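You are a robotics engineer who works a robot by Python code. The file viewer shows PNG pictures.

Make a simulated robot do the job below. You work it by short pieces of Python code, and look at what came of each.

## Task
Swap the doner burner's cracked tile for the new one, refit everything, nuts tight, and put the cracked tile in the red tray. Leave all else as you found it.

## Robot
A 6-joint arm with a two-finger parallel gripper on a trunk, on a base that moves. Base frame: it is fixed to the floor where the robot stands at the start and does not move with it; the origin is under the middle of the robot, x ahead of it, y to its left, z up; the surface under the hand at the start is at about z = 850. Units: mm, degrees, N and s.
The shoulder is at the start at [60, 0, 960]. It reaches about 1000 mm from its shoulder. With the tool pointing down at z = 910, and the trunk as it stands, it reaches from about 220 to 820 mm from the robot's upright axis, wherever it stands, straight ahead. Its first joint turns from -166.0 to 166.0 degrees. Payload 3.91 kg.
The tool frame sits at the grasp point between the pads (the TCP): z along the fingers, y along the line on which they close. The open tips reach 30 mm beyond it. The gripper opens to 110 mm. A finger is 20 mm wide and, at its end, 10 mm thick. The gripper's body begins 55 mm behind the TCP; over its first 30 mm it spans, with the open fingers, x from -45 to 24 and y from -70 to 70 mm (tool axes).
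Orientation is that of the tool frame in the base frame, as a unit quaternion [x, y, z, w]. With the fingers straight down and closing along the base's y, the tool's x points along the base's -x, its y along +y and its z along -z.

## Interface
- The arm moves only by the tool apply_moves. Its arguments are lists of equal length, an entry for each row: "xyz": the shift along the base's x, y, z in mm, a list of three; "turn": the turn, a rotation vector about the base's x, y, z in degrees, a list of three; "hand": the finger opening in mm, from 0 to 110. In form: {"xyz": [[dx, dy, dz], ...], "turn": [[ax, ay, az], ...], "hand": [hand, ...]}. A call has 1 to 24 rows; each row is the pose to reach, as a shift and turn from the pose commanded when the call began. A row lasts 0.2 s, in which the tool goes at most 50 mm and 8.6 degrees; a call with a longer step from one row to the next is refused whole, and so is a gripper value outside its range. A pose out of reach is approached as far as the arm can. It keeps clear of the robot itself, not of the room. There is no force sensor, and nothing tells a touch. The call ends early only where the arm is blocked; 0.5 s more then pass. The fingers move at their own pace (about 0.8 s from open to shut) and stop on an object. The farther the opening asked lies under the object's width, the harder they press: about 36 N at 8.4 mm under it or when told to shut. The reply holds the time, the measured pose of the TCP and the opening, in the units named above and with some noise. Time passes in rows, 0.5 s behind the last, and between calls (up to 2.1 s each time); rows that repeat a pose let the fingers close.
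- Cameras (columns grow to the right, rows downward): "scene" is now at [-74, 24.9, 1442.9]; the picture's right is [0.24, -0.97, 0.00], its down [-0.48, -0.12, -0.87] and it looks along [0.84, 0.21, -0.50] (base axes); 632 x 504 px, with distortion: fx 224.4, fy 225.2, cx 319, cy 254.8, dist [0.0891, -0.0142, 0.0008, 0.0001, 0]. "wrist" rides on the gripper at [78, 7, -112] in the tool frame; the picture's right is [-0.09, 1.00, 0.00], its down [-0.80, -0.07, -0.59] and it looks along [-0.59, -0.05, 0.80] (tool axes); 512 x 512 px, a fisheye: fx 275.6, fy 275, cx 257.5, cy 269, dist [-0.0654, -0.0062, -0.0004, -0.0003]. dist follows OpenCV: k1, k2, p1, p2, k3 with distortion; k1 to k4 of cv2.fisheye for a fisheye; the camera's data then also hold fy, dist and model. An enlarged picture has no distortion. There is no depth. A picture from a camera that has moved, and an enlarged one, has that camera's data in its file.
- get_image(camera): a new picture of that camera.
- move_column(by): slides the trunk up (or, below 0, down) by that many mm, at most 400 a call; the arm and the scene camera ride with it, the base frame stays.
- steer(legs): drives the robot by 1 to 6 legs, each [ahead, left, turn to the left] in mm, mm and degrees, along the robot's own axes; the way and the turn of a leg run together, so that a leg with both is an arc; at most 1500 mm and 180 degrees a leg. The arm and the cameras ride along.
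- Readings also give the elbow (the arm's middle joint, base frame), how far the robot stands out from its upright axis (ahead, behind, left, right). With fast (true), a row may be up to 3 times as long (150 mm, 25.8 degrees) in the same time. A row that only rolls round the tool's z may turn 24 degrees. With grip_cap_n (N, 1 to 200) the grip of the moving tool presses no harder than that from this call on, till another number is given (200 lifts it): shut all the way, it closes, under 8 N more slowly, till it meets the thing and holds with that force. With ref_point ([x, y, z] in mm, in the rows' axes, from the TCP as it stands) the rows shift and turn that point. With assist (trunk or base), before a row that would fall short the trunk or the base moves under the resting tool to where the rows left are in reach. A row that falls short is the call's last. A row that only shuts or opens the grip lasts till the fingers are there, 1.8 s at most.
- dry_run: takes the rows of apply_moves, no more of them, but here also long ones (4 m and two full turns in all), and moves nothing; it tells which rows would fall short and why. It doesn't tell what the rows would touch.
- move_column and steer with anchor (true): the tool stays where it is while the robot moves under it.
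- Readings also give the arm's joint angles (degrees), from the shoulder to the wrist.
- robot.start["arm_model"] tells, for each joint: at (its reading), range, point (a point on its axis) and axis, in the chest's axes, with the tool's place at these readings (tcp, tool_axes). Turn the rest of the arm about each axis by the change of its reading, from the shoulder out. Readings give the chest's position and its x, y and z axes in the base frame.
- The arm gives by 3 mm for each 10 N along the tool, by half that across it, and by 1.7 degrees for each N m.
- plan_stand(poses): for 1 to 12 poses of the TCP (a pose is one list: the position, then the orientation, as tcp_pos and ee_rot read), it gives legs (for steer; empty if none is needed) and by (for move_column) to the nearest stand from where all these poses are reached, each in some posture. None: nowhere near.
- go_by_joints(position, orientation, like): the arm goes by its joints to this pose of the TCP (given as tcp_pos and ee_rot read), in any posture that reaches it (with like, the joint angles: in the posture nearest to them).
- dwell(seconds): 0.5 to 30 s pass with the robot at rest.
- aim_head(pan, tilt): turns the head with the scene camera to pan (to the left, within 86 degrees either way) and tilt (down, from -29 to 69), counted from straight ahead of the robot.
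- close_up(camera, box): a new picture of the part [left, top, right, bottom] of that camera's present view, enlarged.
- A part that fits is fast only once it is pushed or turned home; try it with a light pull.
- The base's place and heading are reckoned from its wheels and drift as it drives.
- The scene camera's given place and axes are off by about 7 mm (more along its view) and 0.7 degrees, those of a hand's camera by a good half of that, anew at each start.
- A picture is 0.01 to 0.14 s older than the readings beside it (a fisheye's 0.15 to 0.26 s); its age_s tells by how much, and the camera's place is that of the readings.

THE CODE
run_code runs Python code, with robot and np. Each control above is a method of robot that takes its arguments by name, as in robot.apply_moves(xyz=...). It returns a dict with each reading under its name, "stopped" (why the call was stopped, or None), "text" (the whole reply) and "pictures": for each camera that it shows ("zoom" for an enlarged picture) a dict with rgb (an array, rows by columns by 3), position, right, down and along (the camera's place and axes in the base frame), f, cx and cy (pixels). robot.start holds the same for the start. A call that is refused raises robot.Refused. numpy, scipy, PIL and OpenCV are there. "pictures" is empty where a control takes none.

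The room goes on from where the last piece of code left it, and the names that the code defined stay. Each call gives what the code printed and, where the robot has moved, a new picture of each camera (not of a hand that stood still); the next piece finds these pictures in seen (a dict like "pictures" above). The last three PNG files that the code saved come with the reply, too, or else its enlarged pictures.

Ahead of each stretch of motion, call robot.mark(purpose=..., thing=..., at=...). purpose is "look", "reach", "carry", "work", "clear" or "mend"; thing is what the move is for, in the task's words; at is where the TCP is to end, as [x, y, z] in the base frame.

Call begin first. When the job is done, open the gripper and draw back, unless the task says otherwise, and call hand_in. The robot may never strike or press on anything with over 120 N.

Request:
begin()

```text
The code runs in /workdir/runs/start0.
time: 0.0
tcp_pos: [482.9, 355.0, 1010.3]
ee_rot: [0.0, 1.0, -0.001, 0.0]
width: 109.9
joint angles: [-46.9, 34.9, 0.0, 67.3, 0.0, 77.8, 46.9]
elbow: [200.9, 152.0, 1340.1]
trunk travel left (down, up): [-375.0, 165.0]
robot x, y, heading: [1.7, -1.3, -0.2]
stands out: [532.0, 280.0, 452.0, 280.0]
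chest position: [0.7, 0.7, 959.7]
chest axes: [[1.0, 0.0, -0.0008], [0.0, 1.0, -0.0013], [0.0008, 0.0013, 1.0]]
head pan, tilt: [13.7, 29.8]
at 0 s; pictures: scene, wrist
```

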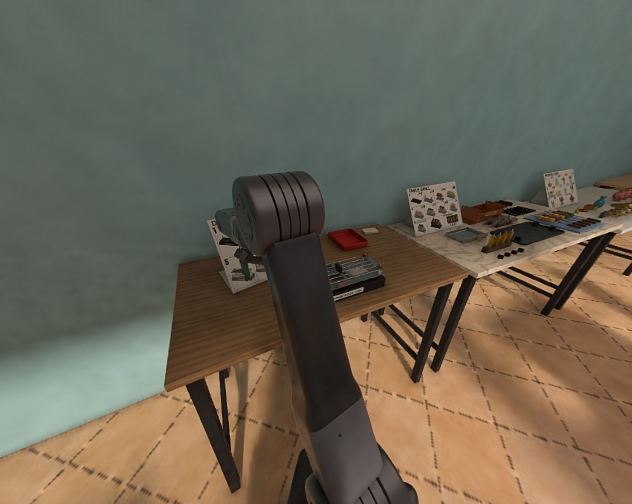

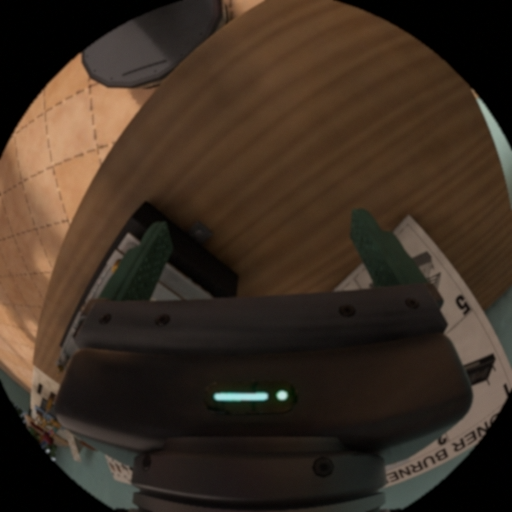

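```python
print(robot.start.keys())
print(robot.start['arm_model'])
print(robot.start['text'])
from PIL import Image
r=robot.close_up(camera='scene',box=[300,210,405,315])
Image.fromarray(r['pictures']['zoom']['rgb']).save('a.png')
print({k:v for k,v in r['pictures']['zoom'].items() if k!='rgb'}, r['pictures']['zoom']['rgb'].shape)
r=robot.close_up(camera='scene',box=[190,205,295,310])
Image.fromarray(r['pictures']['zoom']['rgb']).save('b.png')
print(r['text'])
```

```text
dict_keys(['stopped', 'text', 'time', 'tcp_pos', 'ee_rot', 'width', 'joint angles', 'elbow', 'trunk travel left (down, up)', 'robot x, y, heading', 'stands out', 'chest position', 'chest axes', 'head pan, tilt', 'pictures', 'arm_model'])
{'at': [-46.87, 34.88, 0.0, 67.28, 0.01, 77.82, 46.87], 'range': [[-164.0, 164.0], [-84.0, 118.0], [0.0, 0.0], [2.0, 152.0], [-164.0, 164.0], [-115.0, 115.0], [-172.0, 172.0]], 'point': [[59.4, -1.0, -179.8], [59.2, -1.2, 0.2], [109.6, 52.5, 106.1], [199.0, 147.8, 381.8], [268.8, 222.4, 308.8], [480.0, 352.6, 257.5], [480.0, 352.7, 187.5]], 'axis': [[0.0008, 0.0013, -1.0], [-0.7298, 0.6836, 0.0003], [0.0, 0.0, 0.0], [-0.7298, 0.6836, 0.0003], [0.6684, 0.7137, -0.2093], [-0.7298, 0.6836, 0.0004], [0.0008, 0.0015, -1.0]], 'slides': [False, False, False, False, False, False, False], 'tcp': [480.2, 353.0, 52.5], 'tool_axes': [[-1.0, 0.0, -0.0008], [0.0, 1.0, 0.0015], [0.0008, 0.0015, -1.0]]}
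time: 0.0
tcp_pos: [482.9, 355.0, 1010.3]
ee_rot: [0.0, 1.0, -0.001, 0.0]
width: 109.9
joint angles: [-46.9, 34.9, 0.0, 67.3, 0.0, 77.8, 46.9]
elbow: [200.9, 152.0, 1340.1]
trunk travel left (down, up): [-375.0, 165.0]
robot x, y, heading: [1.7, -1.3, -0.2]
stands out: [532.0, 280.0, 452.0, 280.0]
chest position: [0.7, 0.7, 959.7]
chest axes: [[1.0, 0.0, -0.0008], [0.0, 1.0, -0.0013], [0.0008, 0.0013, 1.0]]
head pan, tilt: [13.7, 29.8]
{'position': array([ -74. ,   24.9, 1442.9]), 'right': array([ 0.2369, -0.9715,  0.0011]), 'down': array([-0.4829, -0.1187, -0.8676]), 'along': array([ 0.843 ,  0.2051, -0.4973]), 'f': 1087.2, 'cx': 156.2, 'cy': 215.6, 'age_s': 0.025} (504, 632, 3)
4.84 times; it has an f, cx and cy of its own
at 0 s; pictures: a.png, b.png
```

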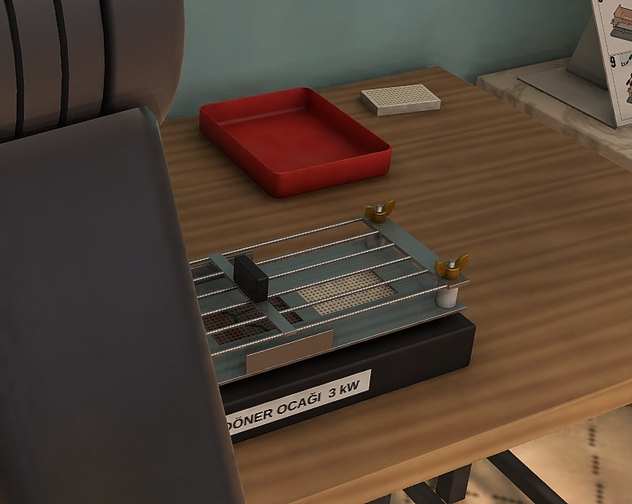

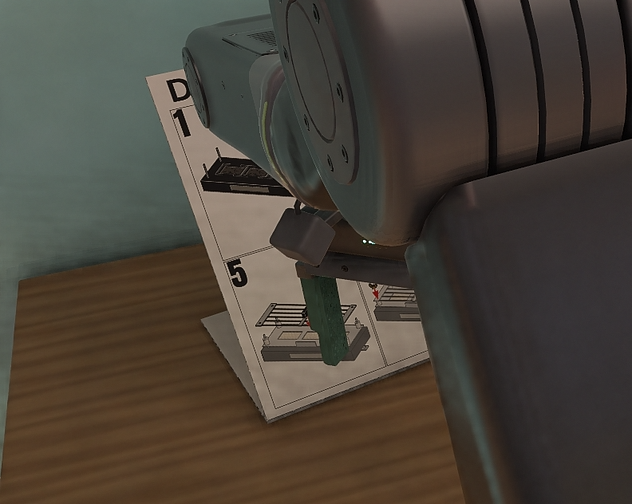

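```python
import cv2
from scipy.spatial.transform import Rotation as R
def ray(p,u,v):
    if 'dist' in p and p.get('dist') is not None:
        K=np.array([[p['f'],0,p['cx']],[0,p.get('fy',p['f']),p['cy']],[0,0,1.]])
        pt=np.array([[[u,v]]],float)
        if 'fish' in str(p.get('model','')):
            x,y=cv2.fisheye.undistortPoints(pt,K,np.array(p['dist'],float))[0,0]
        else:
            x,y=cv2.undistortPoints(pt,K,np.array(p['dist'],float))[0,0]
    else:
        x=(u-p['cx'])/p['f'];y=(v-p['cy'])/p.get('fy',p['f'])
    d=x*np.array(p['right'])+y*np.array(p['down'])+np.array(p['along'])
    return d/np.linalg.norm(d)
def onz(p,u,v,z):
    d=ray(p,u,v);o=np.array(p['position'])
    return o+d*(z-o[2])/d[2]
S0=robot.start['pictures']['scene'];W0=robot.start['pictures']['wrist']
print({k:v for k,v in S0.items() if k!='rgb'});print({k:v for k,v in W0.items() if k!='rgb'})
for n,uv in dict(tFL=(165,388),tBL=(179,264),tBR=(379,223),tFR=(469,273),cardL=(234,293),burnFR=(385,286),tray=(348,241),tile=(370,231)).items():
    print(n,onz(S0,*uv,850).round())
for n,uv in dict(cardL=(409,215),b1=(147,202),b2=(238,278)).items():
    print(n,onz(W0,*uv,850).round())
r=robot.close_up(camera='wrist',box=[30,170,280,420]);Image.fromarray(r['pictures']['zoom']['rgb']).save('a.png')
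r=robot.close_up(camera='wrist',box=[300,200,512,500]);Image.fromarray(r['pictures']['zoom']['rgb']).save('b.png')
```

```text
{'position': array([ -74. ,   24.9, 1442.9]), 'right': array([ 0.2369, -0.9715,  0.0011]), 'down': array([-0.4829, -0.1187, -0.8676]), 'along': array([ 0.843 ,  0.2051, -0.4973]), 'f': 224.4, 'cx': 319.0, 'cy': 254.8, 'fy': 225.2, 'dist': array([ 0.0891, -0.0142,  0.0008,  0.0001,  0.    ]), 'model': 'radial', 'age_s': 0.025}
{'position': array([ 403.2,  362.7, 1120.8]), 'right': array([ 0.0874,  0.9962, -0.0017]), 'down': array([ 0.8015, -0.0694,  0.5939]), 'along': array([ 0.5915, -0.0533, -0.8046]), 'f': 275.6, 'cx': 257.5, 'cy': 269.0, 'fy': 275.0, 'dist': array([-0.0654, -0.0062, -0.0004, -0.0003]), 'model': 'fisheye', 'age_s': 0.246}
tFL [179. 489. 850.]
tBL [684. 903. 850.]
tBR [1464.  -32.  850.]
tFR [ 933. -428.  850.]
cardL [548. 530. 850.]
burnFR [740. -66. 850.]
tray [1132.  141.  850.]
tile [1310.   22.  850.]
cardL [537. 536. 850.]
b1 [498. 229. 850.]
b2 [614. 319. 850.]
at 0 s; pictures: a.png, b.png
```

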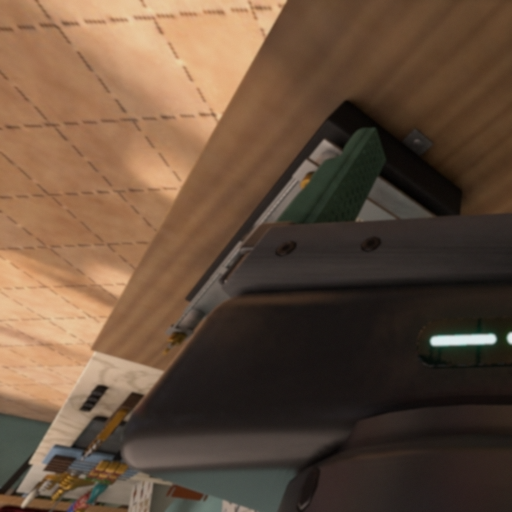

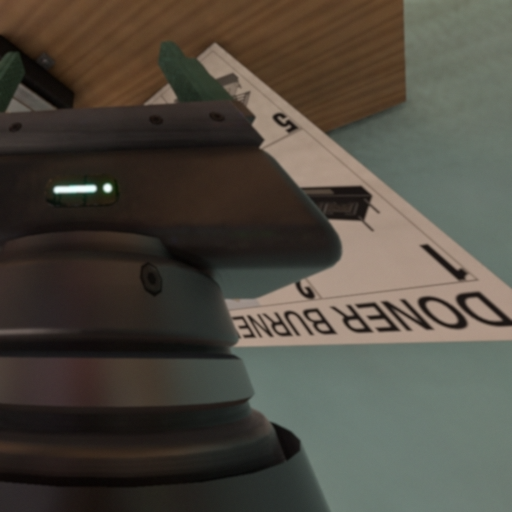

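```python
r=robot.get_image(camera='scene');print(r.keys());print(r['text'])
def zoom(cam,box,name=None):
    r=robot.close_up(camera=cam,box=[int(round(b)) for b in box]);p=r['pictures']['zoom']
    if name: Image.fromarray(p['rgb']).save(name)
    return p
Za=zoom('scene',[340,260,520,404],'a.png')
Zb=zoom('wrist',[60,0,260,200],'b.png')
Zc=zoom('scene',[318,218,392,277],'c.png')
```

```text
dict_keys(['stopped', 'text', 'taken', 'pictures'])
taken
at 0 s; pictures: a.png, b.png, c.png
```

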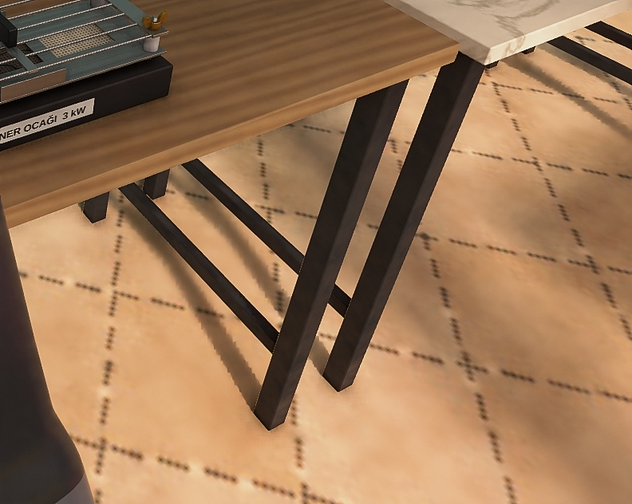

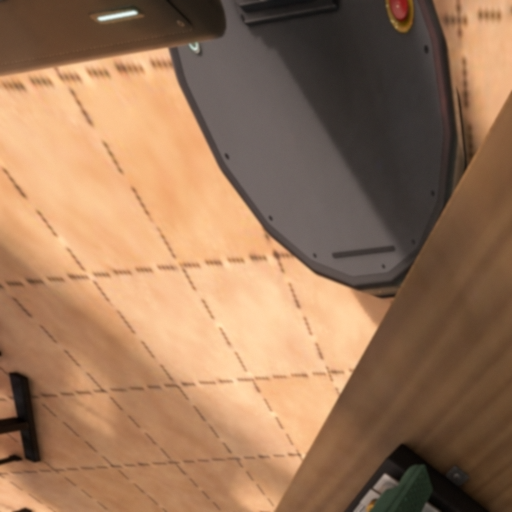

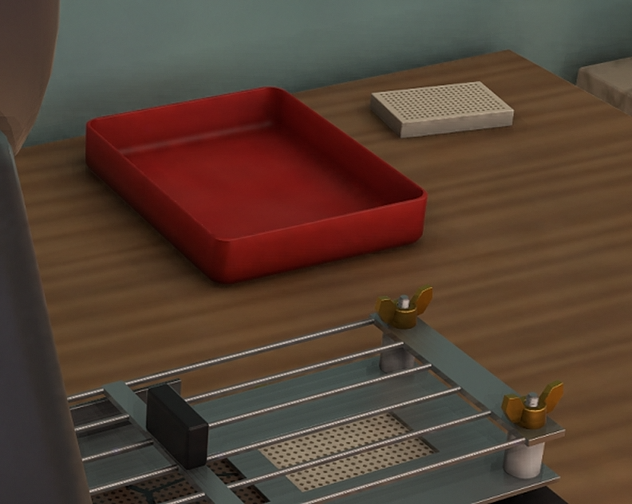

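```python
th=np.radians(39.4);EN=np.array([np.cos(th),np.sin(th),0]);ER=np.array([np.sin(th),-np.cos(th),0]);EZ=np.array([0,0,1.])
def rn(p): return np.array([p@ER,p@EN,p[2]]).round(1)
print('leg',rn(onz(Za,270,430,0)),rn(onz(Za,254,413,0)),rn(onz(Za,97,222,0)))
print('corner',rn(onz(Za,458,42,850)),rn(onz(Za,0,207,850)))
print('burner FR bottom',rn(onz(Za,168,95,850)))
for uv in [(400,137),(512,125),(371,107)]: print('tile',rn(onz(Zc,*uv,850)))
for uv in [(222,283),(424,238),(88,166)]: print('tray',rn(onz(Zc,*uv,850)))
for uv in [(403,315),(533,415)]: print('nut',rn(onz(Zc,*uv,925)))
print('table back',rn(onz(Zc,510,50,850)))
def q_yaw(a): return (R.from_euler('z',a,degrees=True)*R.from_quat([0,1,0,0])).as_quat()
def P(r,n,z): return r*ER+n*EN+z*EZ
poses=[list(P(*p))+list(q_yaw(39.4)) for p in [(815,1025,880),(815,1025,950),(160,545,940),(160,680,940),(500,545,940),(500,545,1030),(610,963,900)]]
r=robot.plan_stand(poses=[[float(x) for x in p] for p in poses]);print(r['text'])
```

```text
leg [869.6 487.9   0. ] [867.3 524.9   0. ] [ 883.  1039.4    0. ]
corner [930.  456.6 850. ] [249.1 460.4 850. ]
burner FR bottom [516.9 530.9 850. ]
tile [ 756.5 1003.1  850. ]
tile [844.7 984.7 850. ]
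tile [ 769.  1057.8  850. ]
tray [522.4 868.3 850. ]
tray [675.7 863.6 850. ]
tray [ 526.  1058.4  850. ]
nut [517.5 680.3 925. ]
nut [516.6 570.4 925. ]
table back [ 937.6 1104.4  850. ]
legs: [[675.0, -150.0, 0.0], [0.0, 0.0, -15.0]]
by: -100.0
at 0 s; pictures: scene, wrist
```

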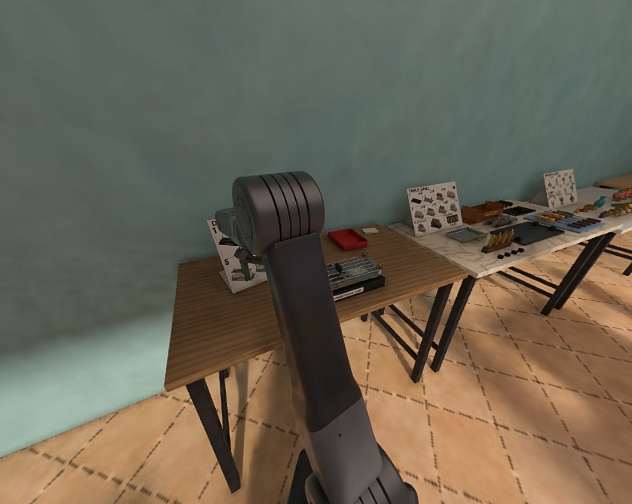

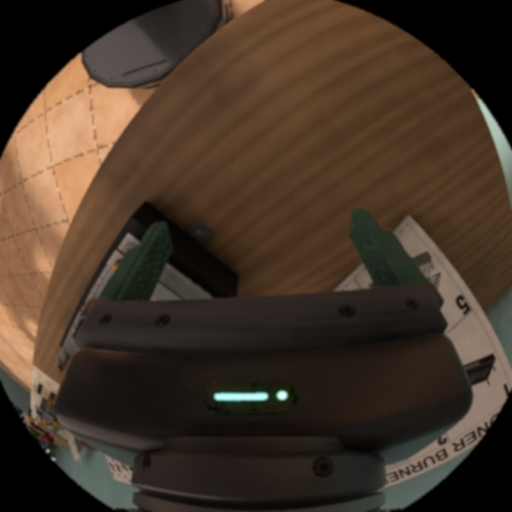

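```python
from scipy.spatial.transform import Slerp
class St: pass
C=St();C.p=np.array([482.9,355.0,1010.3]);C.R=R.from_quat([0,1,0,0]);C.h=110.;C.last=None
def Ry(a): return R.from_euler('z',a,degrees=True)*R.from_quat([0,1,0,0])
def send(rows,**kw):
    # rows: list of (p,R,h) absolute
    out=None
    while rows:
        ch,rows=rows[:24],rows[24:]
        xyz=[[float(x) for x in (p-C.p)] for p,_,_ in ch]
        turn=[[float(x) for x in (r_*C.R.inv()).as_rotvec(degrees=True)] for _,r_,_ in ch]
        out=robot.apply_moves(xyz=xyz,turn=turn,hand=[float(h) for *_,h in ch],**kw)
        C.last=out
        if out['stopped']:
            print('STOPPED',out['text']);C.p=np.array(out['tcp_pos']);C.R=R.from_quat(out['ee_rot']);C.h=ch[-1][2];return out
        C.p,C.R,C.h=np.array(ch[-1][0],float),ch[-1][1],ch[-1][2]
    return out
def seg(a,b,v=45,w=8.0,nmin=1):
    (p0,r0,h0),(p1,r1,h1)=a,b
    rv=(r1*r0.inv()).as_rotvec(degrees=True)
    n=max(nmin,int(np.ceil(max(np.linalg.norm(p1-p0)/v,np.linalg.norm(rv)/w)-1e-9)))
    return [(p0+(p1-p0)*t,R.from_rotvec(rv*t,degrees=True)*r0,h0+(h1-h0)*t) for t in np.arange(1,n+1)/n]
def plan(wps):
    cur=(C.p,C.R,C.h);rows=[]
    for w in wps:
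        nx=(np.array(w.get('p',cur[0]),float),w.get('R',cur[1]),w.get('h',cur[2]))
        rows+=seg(cur,nx,w.get('v',45),w.get('w',8.0),w.get('n',1));cur=nx
    return rows
def show(o):
    e=(R.from_quat(o['ee_rot'])*C.R.inv()).as_rotvec(degrees=True)
    print('t',o['time'],'tcp',rn(np.array(o['tcp_pos'])),'cmd',rn(C.p),'rot err',e.round(1),'w',o['width'],'J',o['joint angles'],'stop',o['stopped'])
def go(*wps,**kw):
    o=send(plan(wps),**kw);show(o);return o
robot.mark(purpose='look',thing='instruction card and doner burner',at=[370,-230,1060])
o=go(dict(p=[470,270,1040]),dict(p=[430,0,1060]),dict(p=[370,-230,1060]))
print(o['text']);print(o['pictures'].keys())
Za=zoom('scene',[195,195,325,299],'a.png')
Zb=zoom('scene',[275,240,395,336],'b.png')
```

```text
t 3.9 tcp [ 410.   137.7 1060.9] cmd [ 412.6  139.9 1060. ] rot err [0. 0. 0.] w 109.9 J [27.0, 11.4, 0.0, 90.7, 0.0, 78.0, -27.0] stop None
time: 3.9
tcp_pos: [366.6, -229.4, 1060.9]
ee_rot: [0.0, 1.0, 0.0, 0.0]
width: 109.9
joint angles: [27.0, 11.4, 0.0, 90.7, 0.0, 78.0, -27.0]
elbow: [91.7, -17.1, 1391.6]
joints allow a turn about the tool's z of: [200.0, -140.0]
trunk travel left (down, up): [-375.0, 165.0]
robot x, y, heading: [1.7, -1.3, -0.2]
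stands out: [445.0, 280.0, 280.0, 300.0]
chest position: [0.7, -0.6, 959.8]
chest axes: [[1.0, 0.0, -0.0003], [0.0, 1.0, 0.0004], [0.0003, -0.0004, 1.0]]
head pan, tilt: [13.7, 29.8]
dict_keys([])
at 4 s; pictures: scene, wrist, a.png, b.png
```

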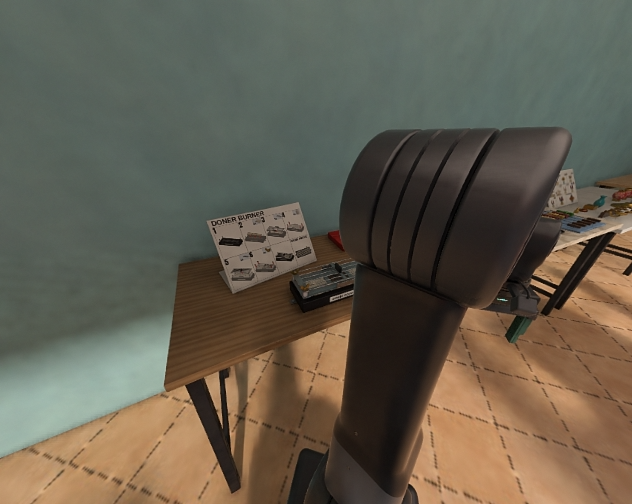

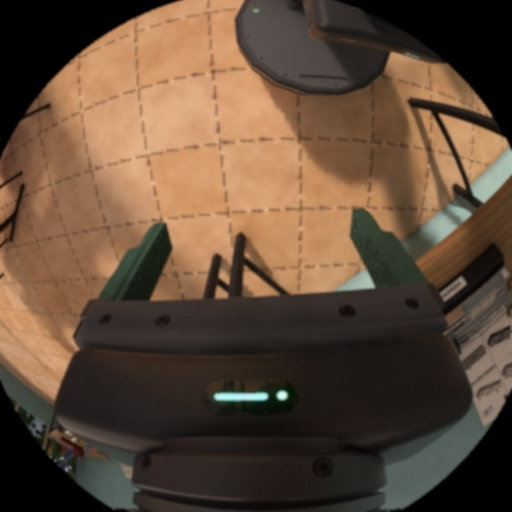

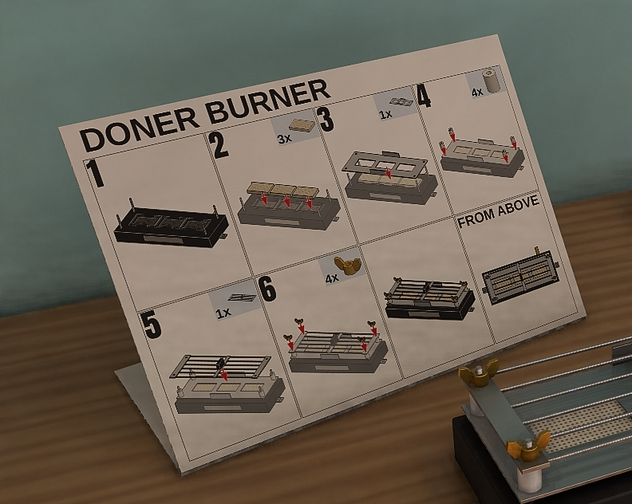

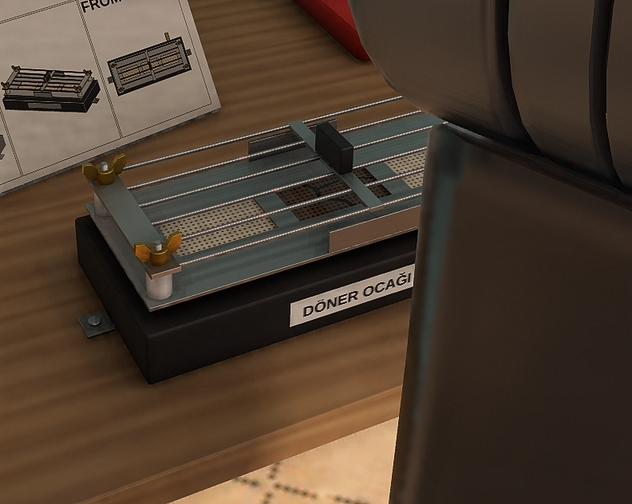

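```python
def big(p,name,s=2):
    im=Image.fromarray(p['rgb']);im.resize((im.width*s,im.height*s),Image.LANCZOS).save(name)
Za=zoom('scene',[208,215,272,266]);big(Za,'a.png')
Zb=zoom('scene',[256,203,320,254]);big(Zb,'b.png')
Zc=zoom('scene',[226,240,290,291]);big(Zc,'c.png')
```

```text
at 4 s; pictures: a.png, b.png, c.png
```

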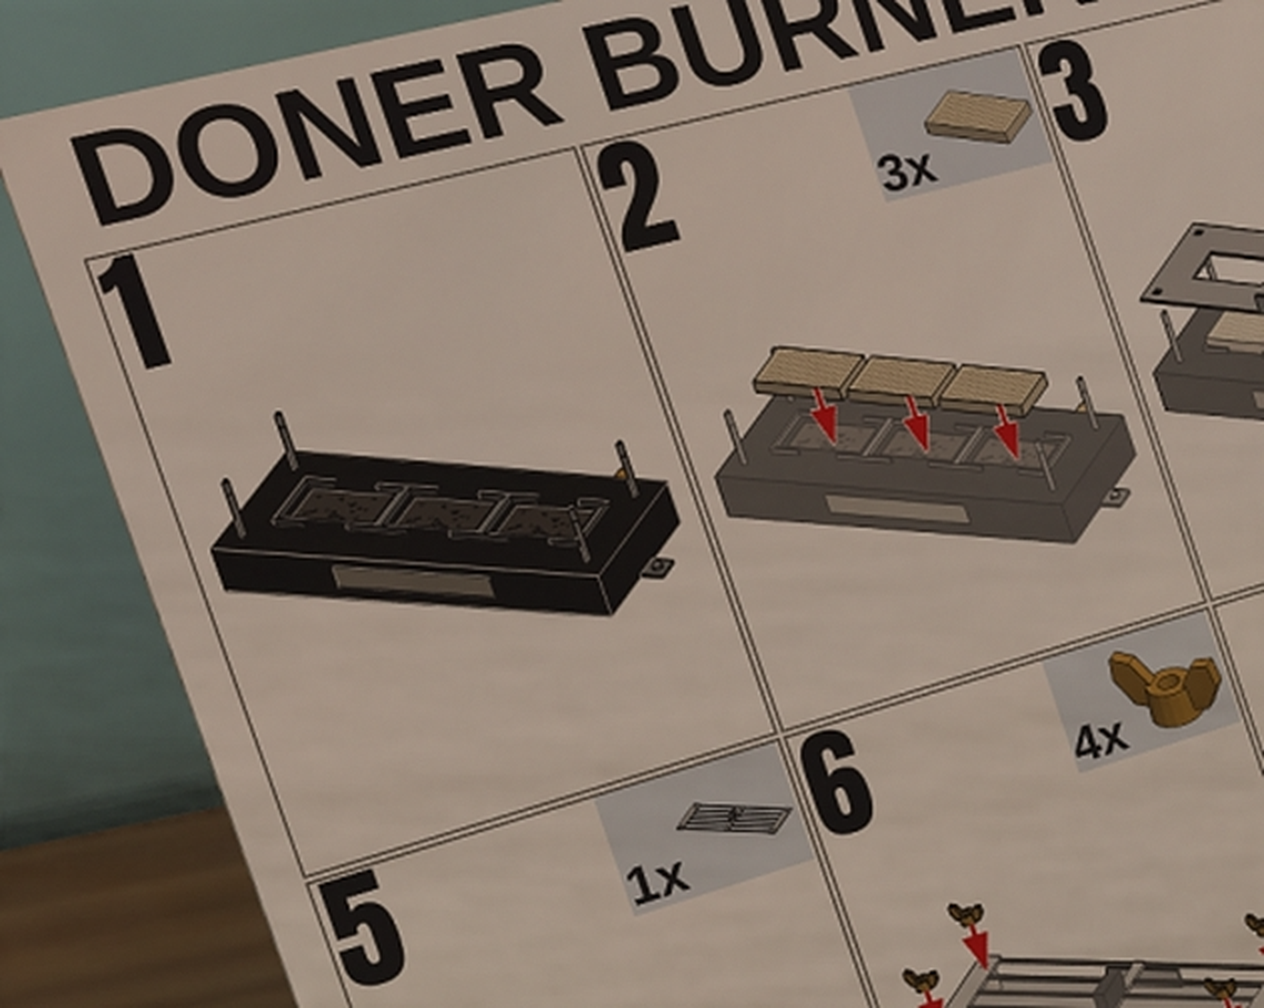

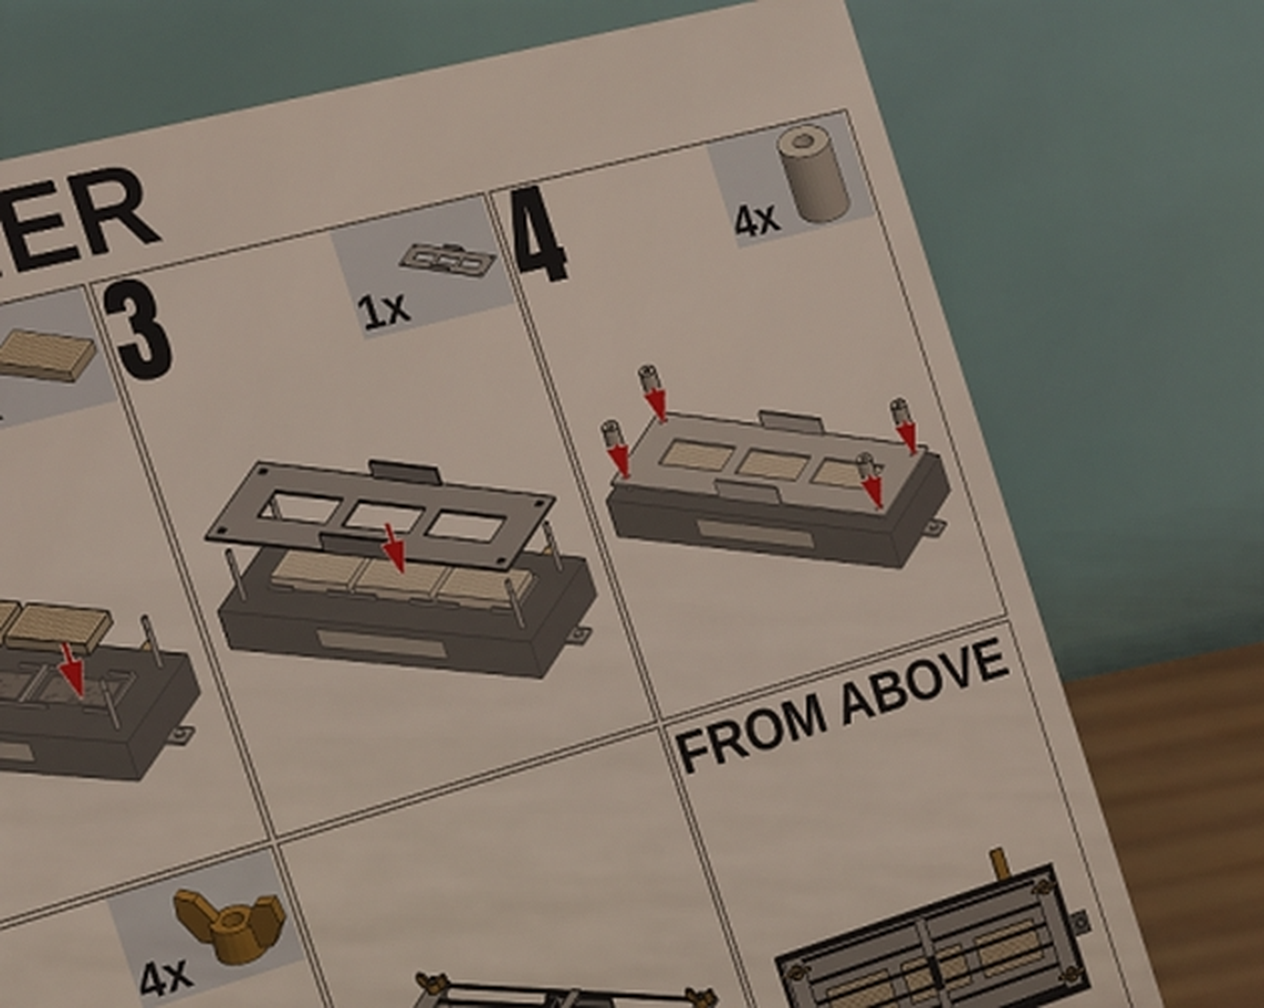

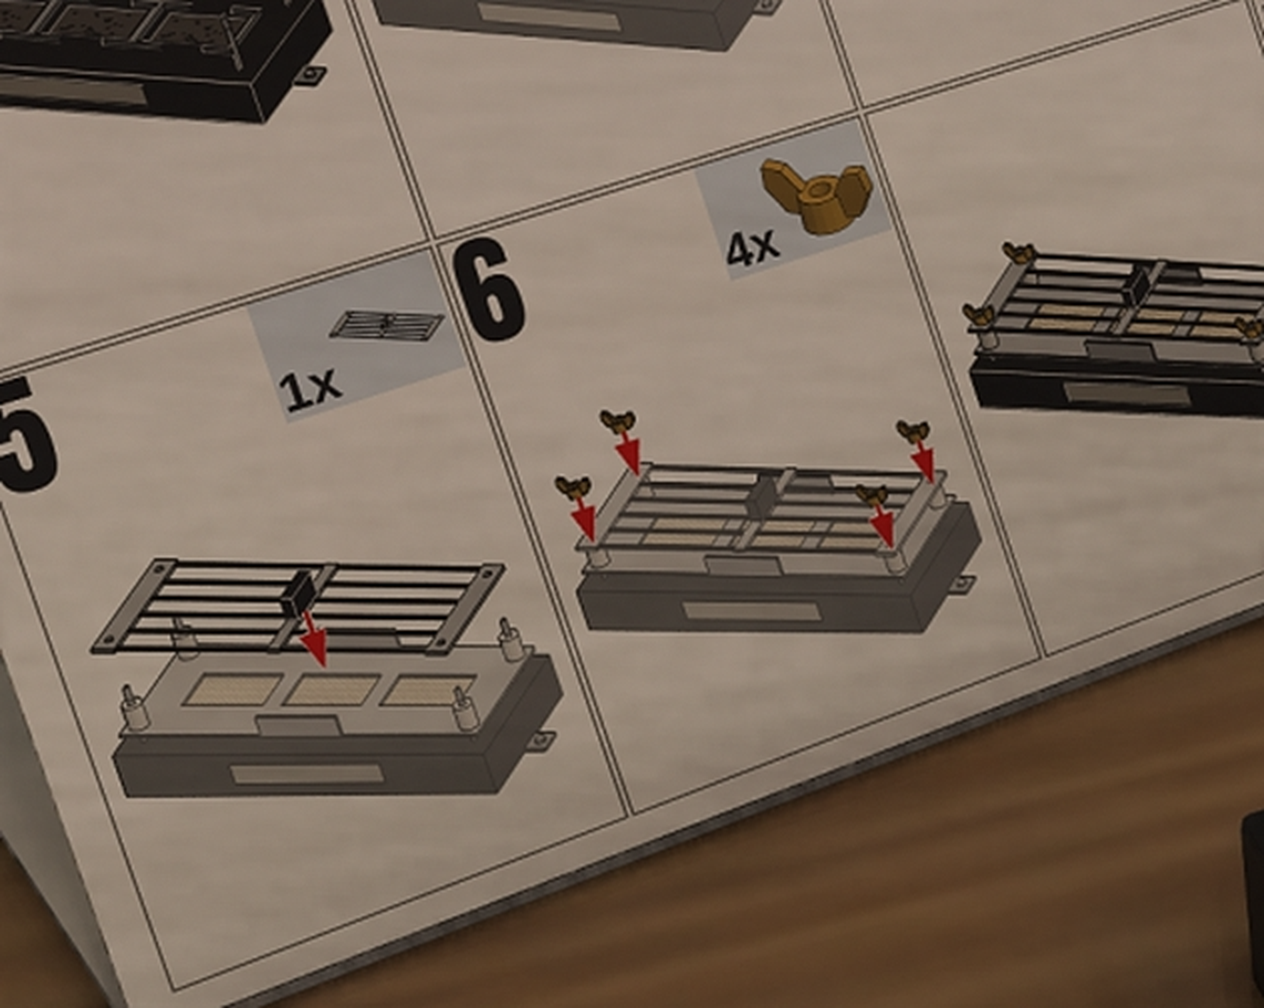

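```python
Za=zoom('scene',[270,230,320,270]);big(Za,'a.png')
Zb=zoom('scene',[286,264,350,315]);big(Zb,'b.png')
Zc=zoom('scene',[312,254,362,294]);big(Zc,'c.png')
print(Zb['f'],Zc['f'])
```

```text
2219.5 2843.2
at 4 s; pictures: a.png, b.png, c.png
```

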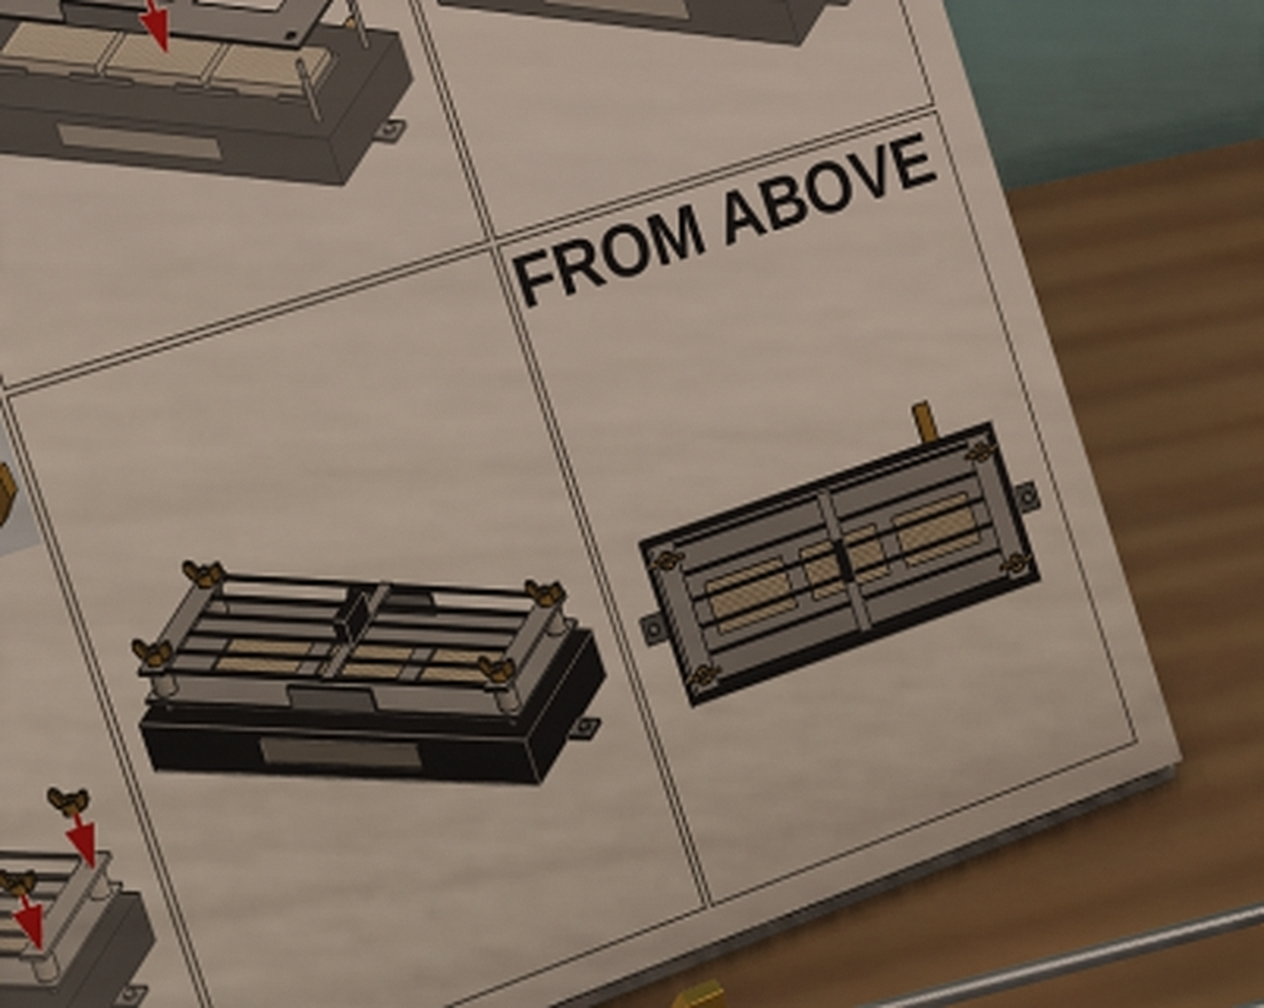

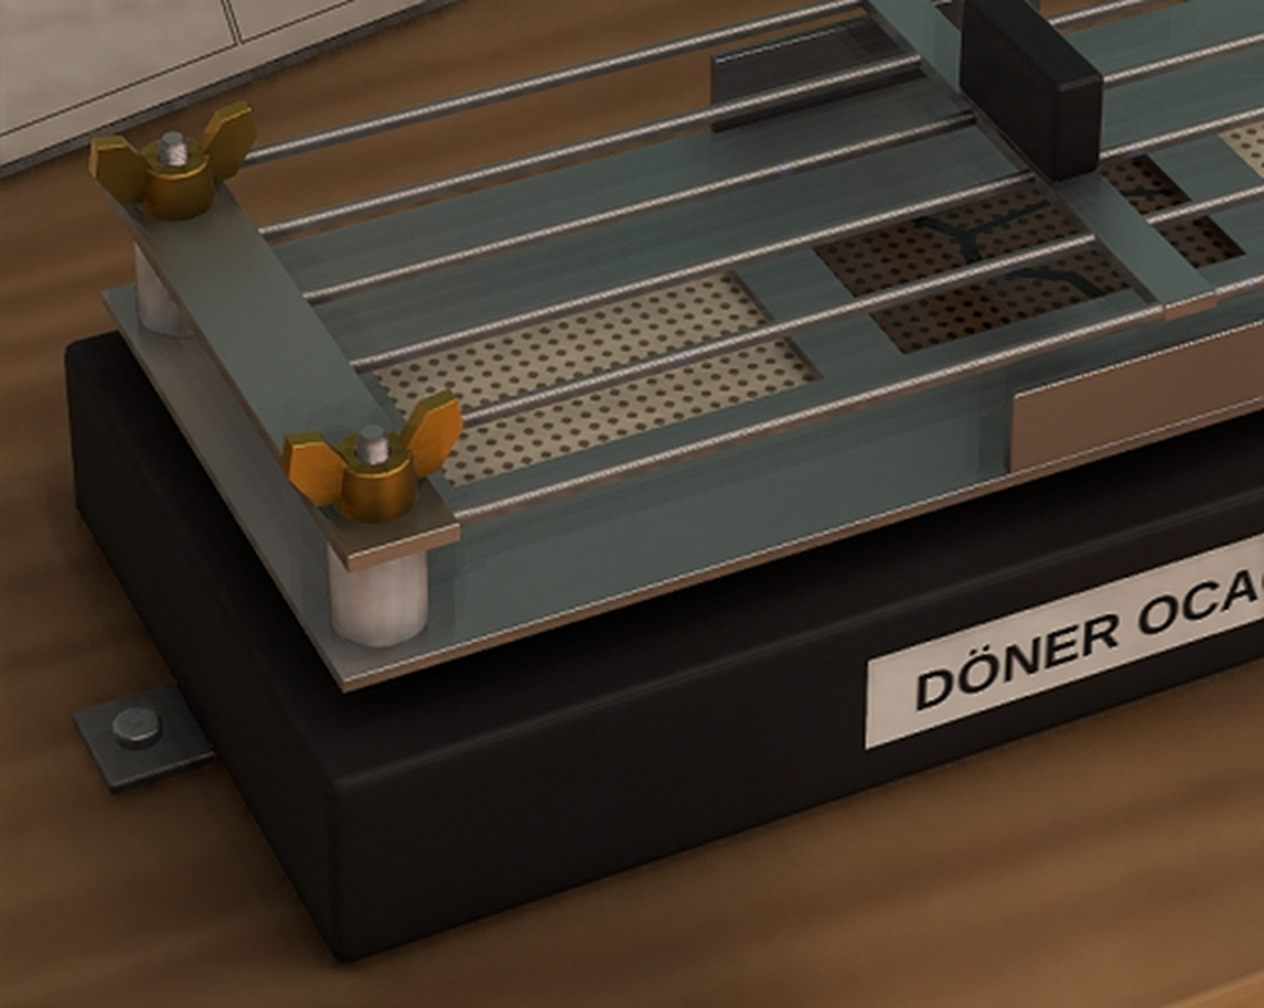

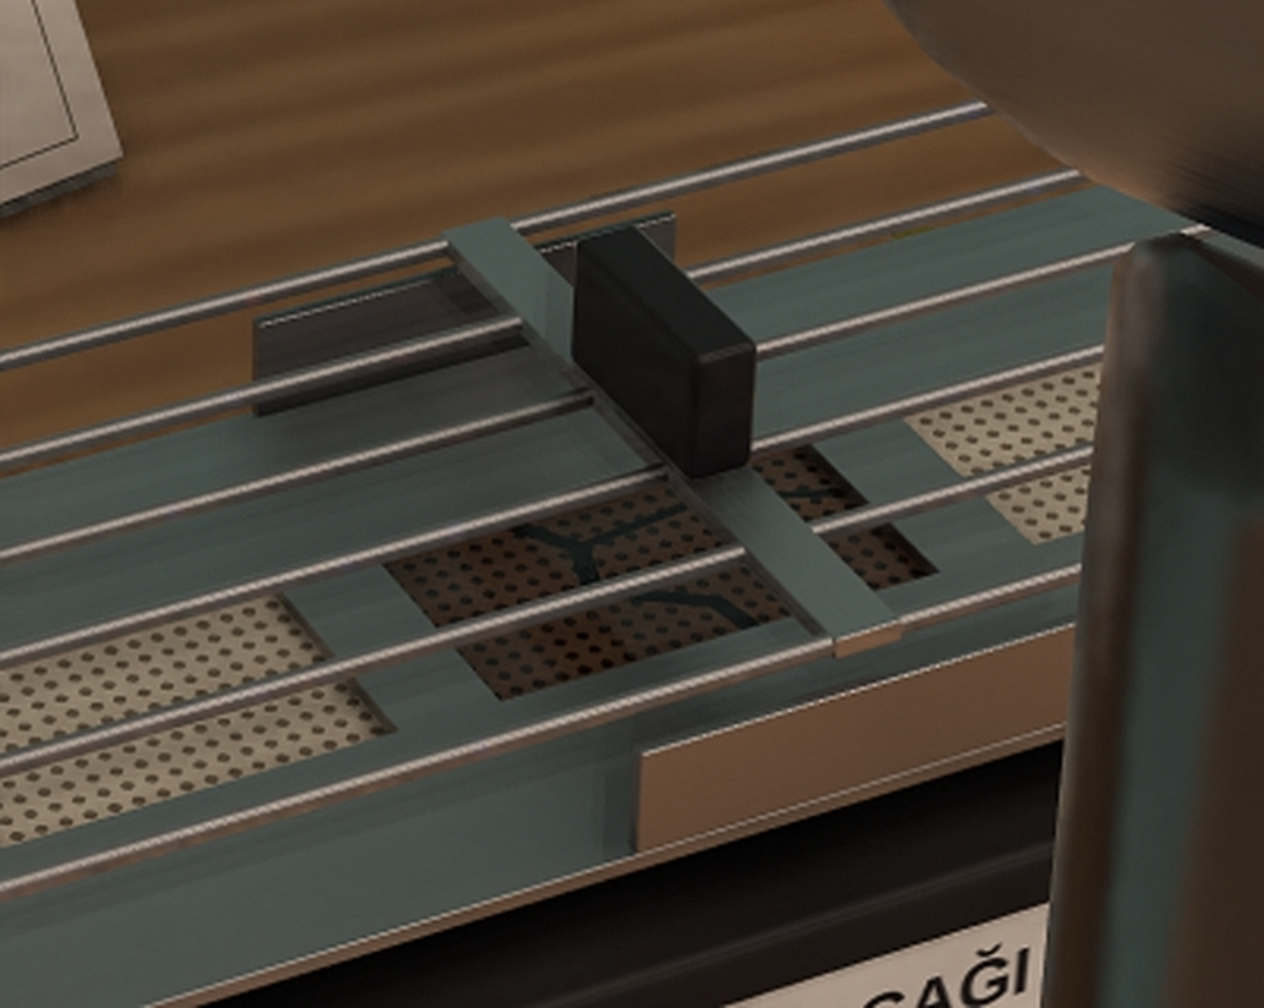

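```python
V1b,V1c=Zb,Zc
def at2(p,u,v,z,s=2): return onz(p,(u+.5)/s-.5,(v+.5)/s-.5,z)
def height(p,base,u,v,s=2):
    d=ray(p,(u+.5)/s-.5,(v+.5)/s-.5);o=np.array(p['position'])
    t=((base-o)[:2]@d[:2])/(d[:2]@d[:2]);return (o+t*d)[2]
FL=at2(V1b,345,964,850);BL=at2(V1b,76,510,850)
print(rn(FL),rn(BL),height(V1b,FL,340,782),height(V1b,BL,66,346))
for z in (900,905,910):
    a=at2(V1b,346,682,z);b=at2(V1b,103,292,z);print(z,'frame',rn(a),rn(b),np.linalg.norm(a-b))
    s=at2(V1b,379,620,z);print(' spacer',rn(s),'nut base',height(V1b,s,379,500),'nut top',height(V1b,s,377,459),'stud top',height(V1b,s,372,432), 'dia',np.linalg.norm(at2(V1b,331,620,z)-at2(V1b,427,620,z)))
    t=at2(V1c,640,850,z);t2=at2(V1c,256,415,z);print(' tabs',rn(t),rn(t2),height(V1c,t,641,753))
    print(' win',[rn(at2(V1c,*uv,z)) for uv in [(384,565),(499,701),(937,573),(811,445)]])
Zd=zoom('scene',[286,264,318,290]);big(Zd,'a.png');V1d=Zd
Ze=zoom('scene',[296,280,328,306]);big(Ze,'b.png');V1e=Ze
```

```text
[148.1 531.4 850. ] [147.5 680.1 850. ] 894.3579211373491 892.8208153157883
900 frame [157.7 549.8 900. ] [158.6 685.  900. ] 135.18078532940552
 spacer [170.  563.3 900. ] nut base 928.3465909571331 nut top 937.8364332888472 stud top 944.0668257841063 dia 18.006132703224733
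 tabs [299.4 550.7 900. ] [299.6 683.6 900. ] 918.4400860159597
 win [array([298.8, 634.7, 900. ]), array([298.1, 593.6, 900. ]), array([379.7, 593.2, 900. ]), array([380.5, 634.4, 900. ])]
905 frame [155.7 544.3 905. ] [156.5 678.3 905. ] 133.93579743725786
 spacer [167.8 557.8 905. ] nut base 933.0855245456657 nut top 942.4879673348147 stud top 948.660979166091 dia 17.840299836184567
 tabs [296.  545.3 905. ] [296.2 676.9 905. ] 923.2702565260357
 win [array([295.5, 628.4, 905. ]), array([294.7, 587.7, 905. ]), array([375.6, 587.3, 905. ]), array([376.4, 628.1, 905. ])]
910 frame [153.6 538.9 910. ] [154.4 671.6 910. ] 132.69080954511
 spacer [165.6 552.2 910. ] nut base 937.8244581341983 nut top 947.1395013807822 stud top 953.2551325480756 dia 17.67446696914434
 tabs [292.7 539.8 910. ] [292.9 670.2 910. ] 928.1004270361116
 win [array([292.1, 622.2, 910. ]), array([291.4, 581.9, 910. ]), array([371.5, 581.4, 910. ]), array([372.3, 621.9, 910. ])]
at 4 s; pictures: a.png, b.png
```

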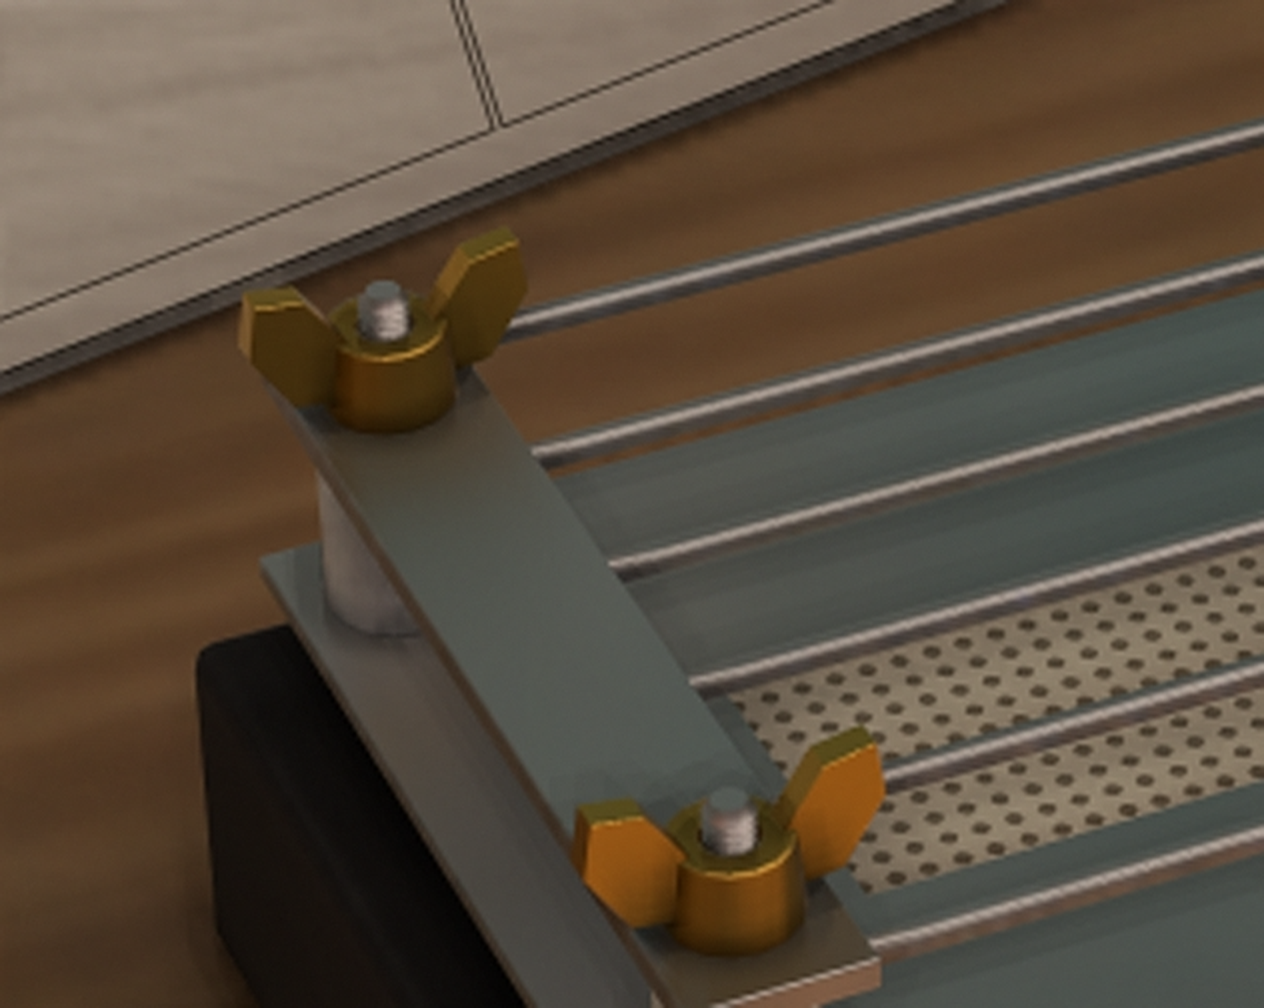

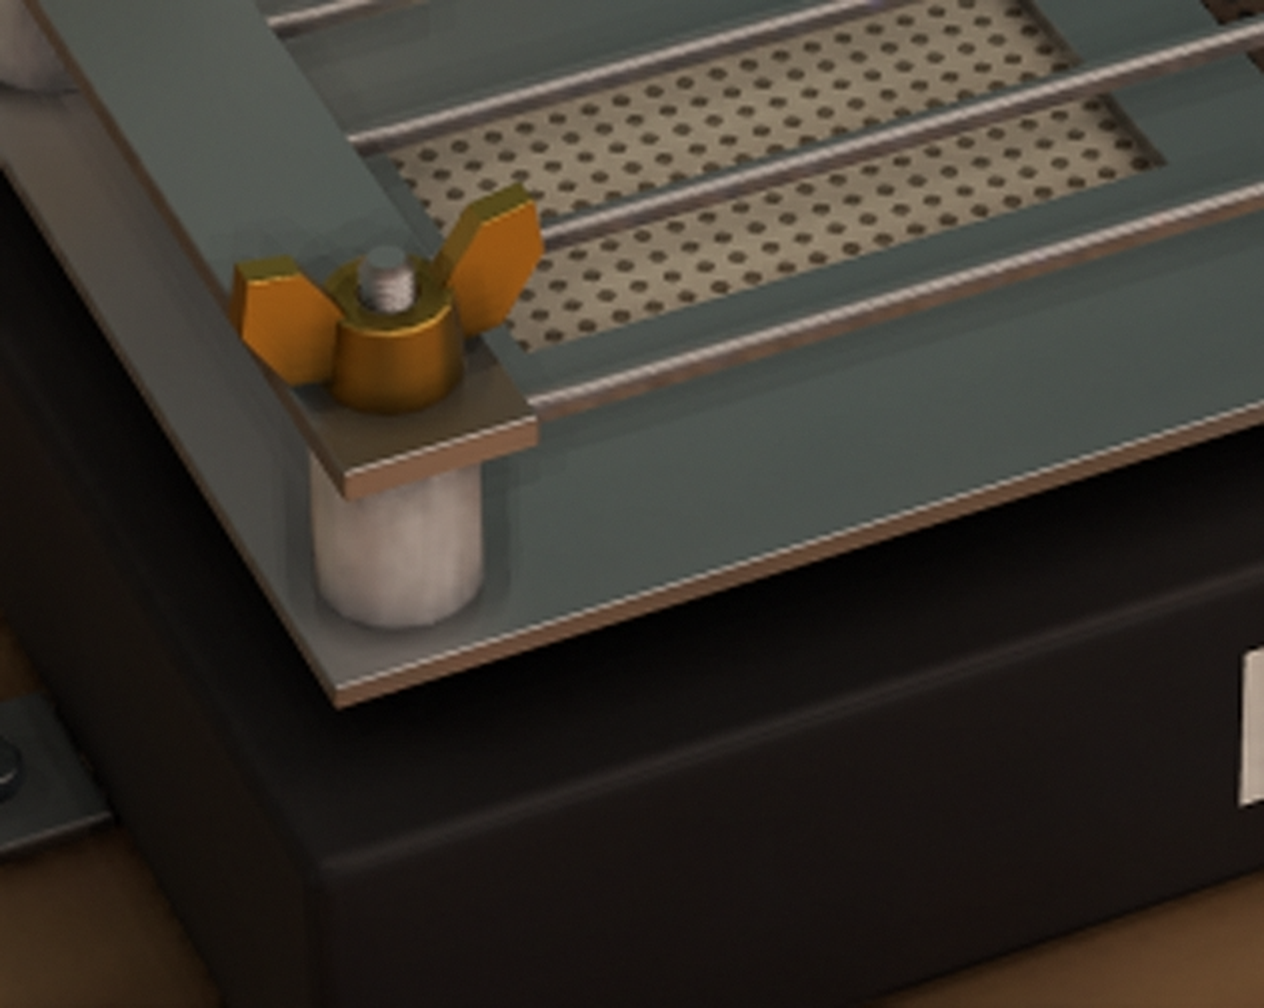

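```python
tgt=P(530,265,0);print(tgt)
robot.mark(purpose='reach',thing='doner burner',at=[float(tgt[0]+370),float(tgt[1]-230),1060])
o=robot.steer(legs=[[float(tgt[0]),float(tgt[1]),0]]);print(o['text'])
o=robot.aim_head(pan=42,tilt=48);print(o['text'])
```

```text
[ 541.18156897 -241.34520795    0.        ]
time: 7.4
tcp_pos: [929.7, -478.1, 1062.4]
ee_rot: [0.0, 1.0, 0.0, 0.0]
width: 109.9
joint angles: [26.9, 11.4, 0.0, 90.8, -0.1, 77.9, -26.9]
elbow: [657.0, -264.4, 1390.6]
trunk travel left (down, up): [-375.0, 165.0]
robot x, y, heading: [563.1, -250.9, 0.1]
stands out: [445.0, 280.0, 280.0, 300.0]
chest position: [562.1, -249.5, 960.5]
chest axes: [[1.0, -0.0003, 0.0], [0.0003, 1.0, 0.0004], [0.0, -0.0004, 1.0]]
head pan, tilt: [13.7, 29.8]
time: 8.7
tcp_pos: [930.1, -478.3, 1062.2]
ee_rot: [0.0, 1.0, 0.0, -0.001]
width: 109.9
joint angles: [26.9, 11.4, 0.0, 90.8, -0.1, 77.8, -26.9]
elbow: [657.0, -264.4, 1390.6]
trunk travel left (down, up): [-375.0, 165.0]
robot x, y, heading: [563.1, -251.0, 0.1]
stands out: [445.0, 280.0, 280.0, 300.0]
chest position: [562.3, -249.7, 960.5]
chest axes: [[1.0, -0.0003, -0.0003], [0.0003, 1.0, 0.0005], [0.0003, -0.0005, 1.0]]
head pan, tilt: [42.0, 48.0]
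at 9 s; pictures: scene, wrist
```

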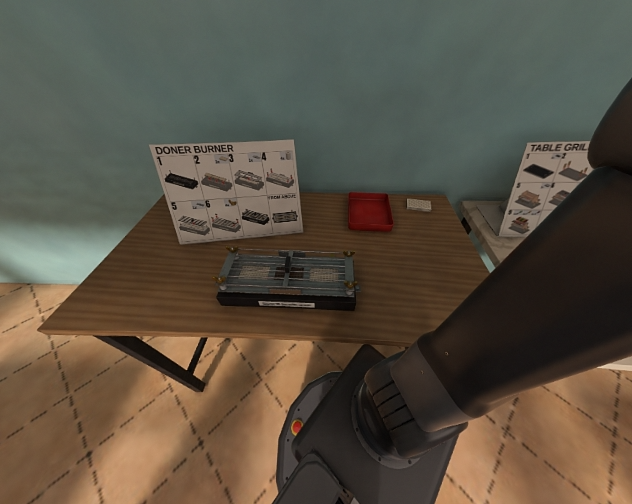

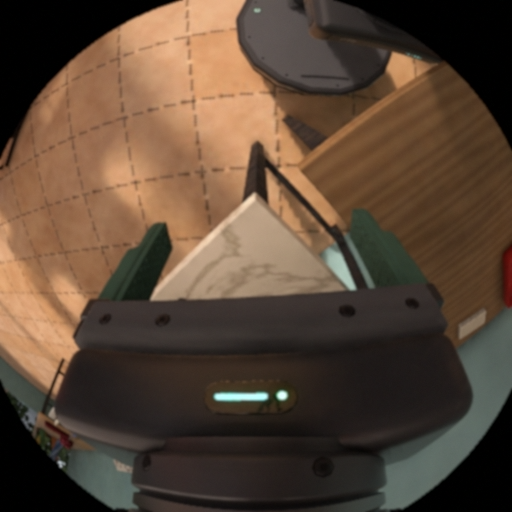

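```python
S1=seen['scene'];print({k:v for k,v in S1.items() if k!='rgb'});print(rn(S1['position']))
for z in (760,780,800): print('plate corner',rn(onz(S1,366,344,z)), onz(S1,366,344,z).round())
print('edge',rn(onz(S1,366,338,850)),rn(onz(S1,38,330,850)))
Za=zoom('scene',[320,315,420,395],'a.png')
Zl=zoom('scene',[205,238,295,310]);big(Zl,'b.png')
Zr=zoom('scene',[280,240,370,312]);big(Zr,'c.png')
```

```text
{'position': array([ 455. , -192.8, 1413.7]), 'right': array([ 6.687e-01, -7.436e-01, -6.000e-04]), 'down': array([-0.5527, -0.4965, -0.6693]), 'along': array([ 0.4974,  0.4479, -0.743 ]), 'f': 224.4, 'cx': 319.0, 'cy': 254.8, 'fy': 225.2, 'dist': array([ 0.0891, -0.0142,  0.0008,  0.0001,  0.    ]), 'model': 'radial', 'age_s': 0.034}
[ 437.8  229.2 1413.7]
plate corner [560.3 482.6 760. ] [ 729. -127.  760.]
plate corner [556.5 474.9 780. ] [ 720. -129.  780.]
plate corner [552.8 467.1 800. ] [ 712. -131.  800.]
edge [544.9 462.4 850. ] [-254.5  463.2  850. ]
at 9 s; pictures: a.png, b.png, c.png
```

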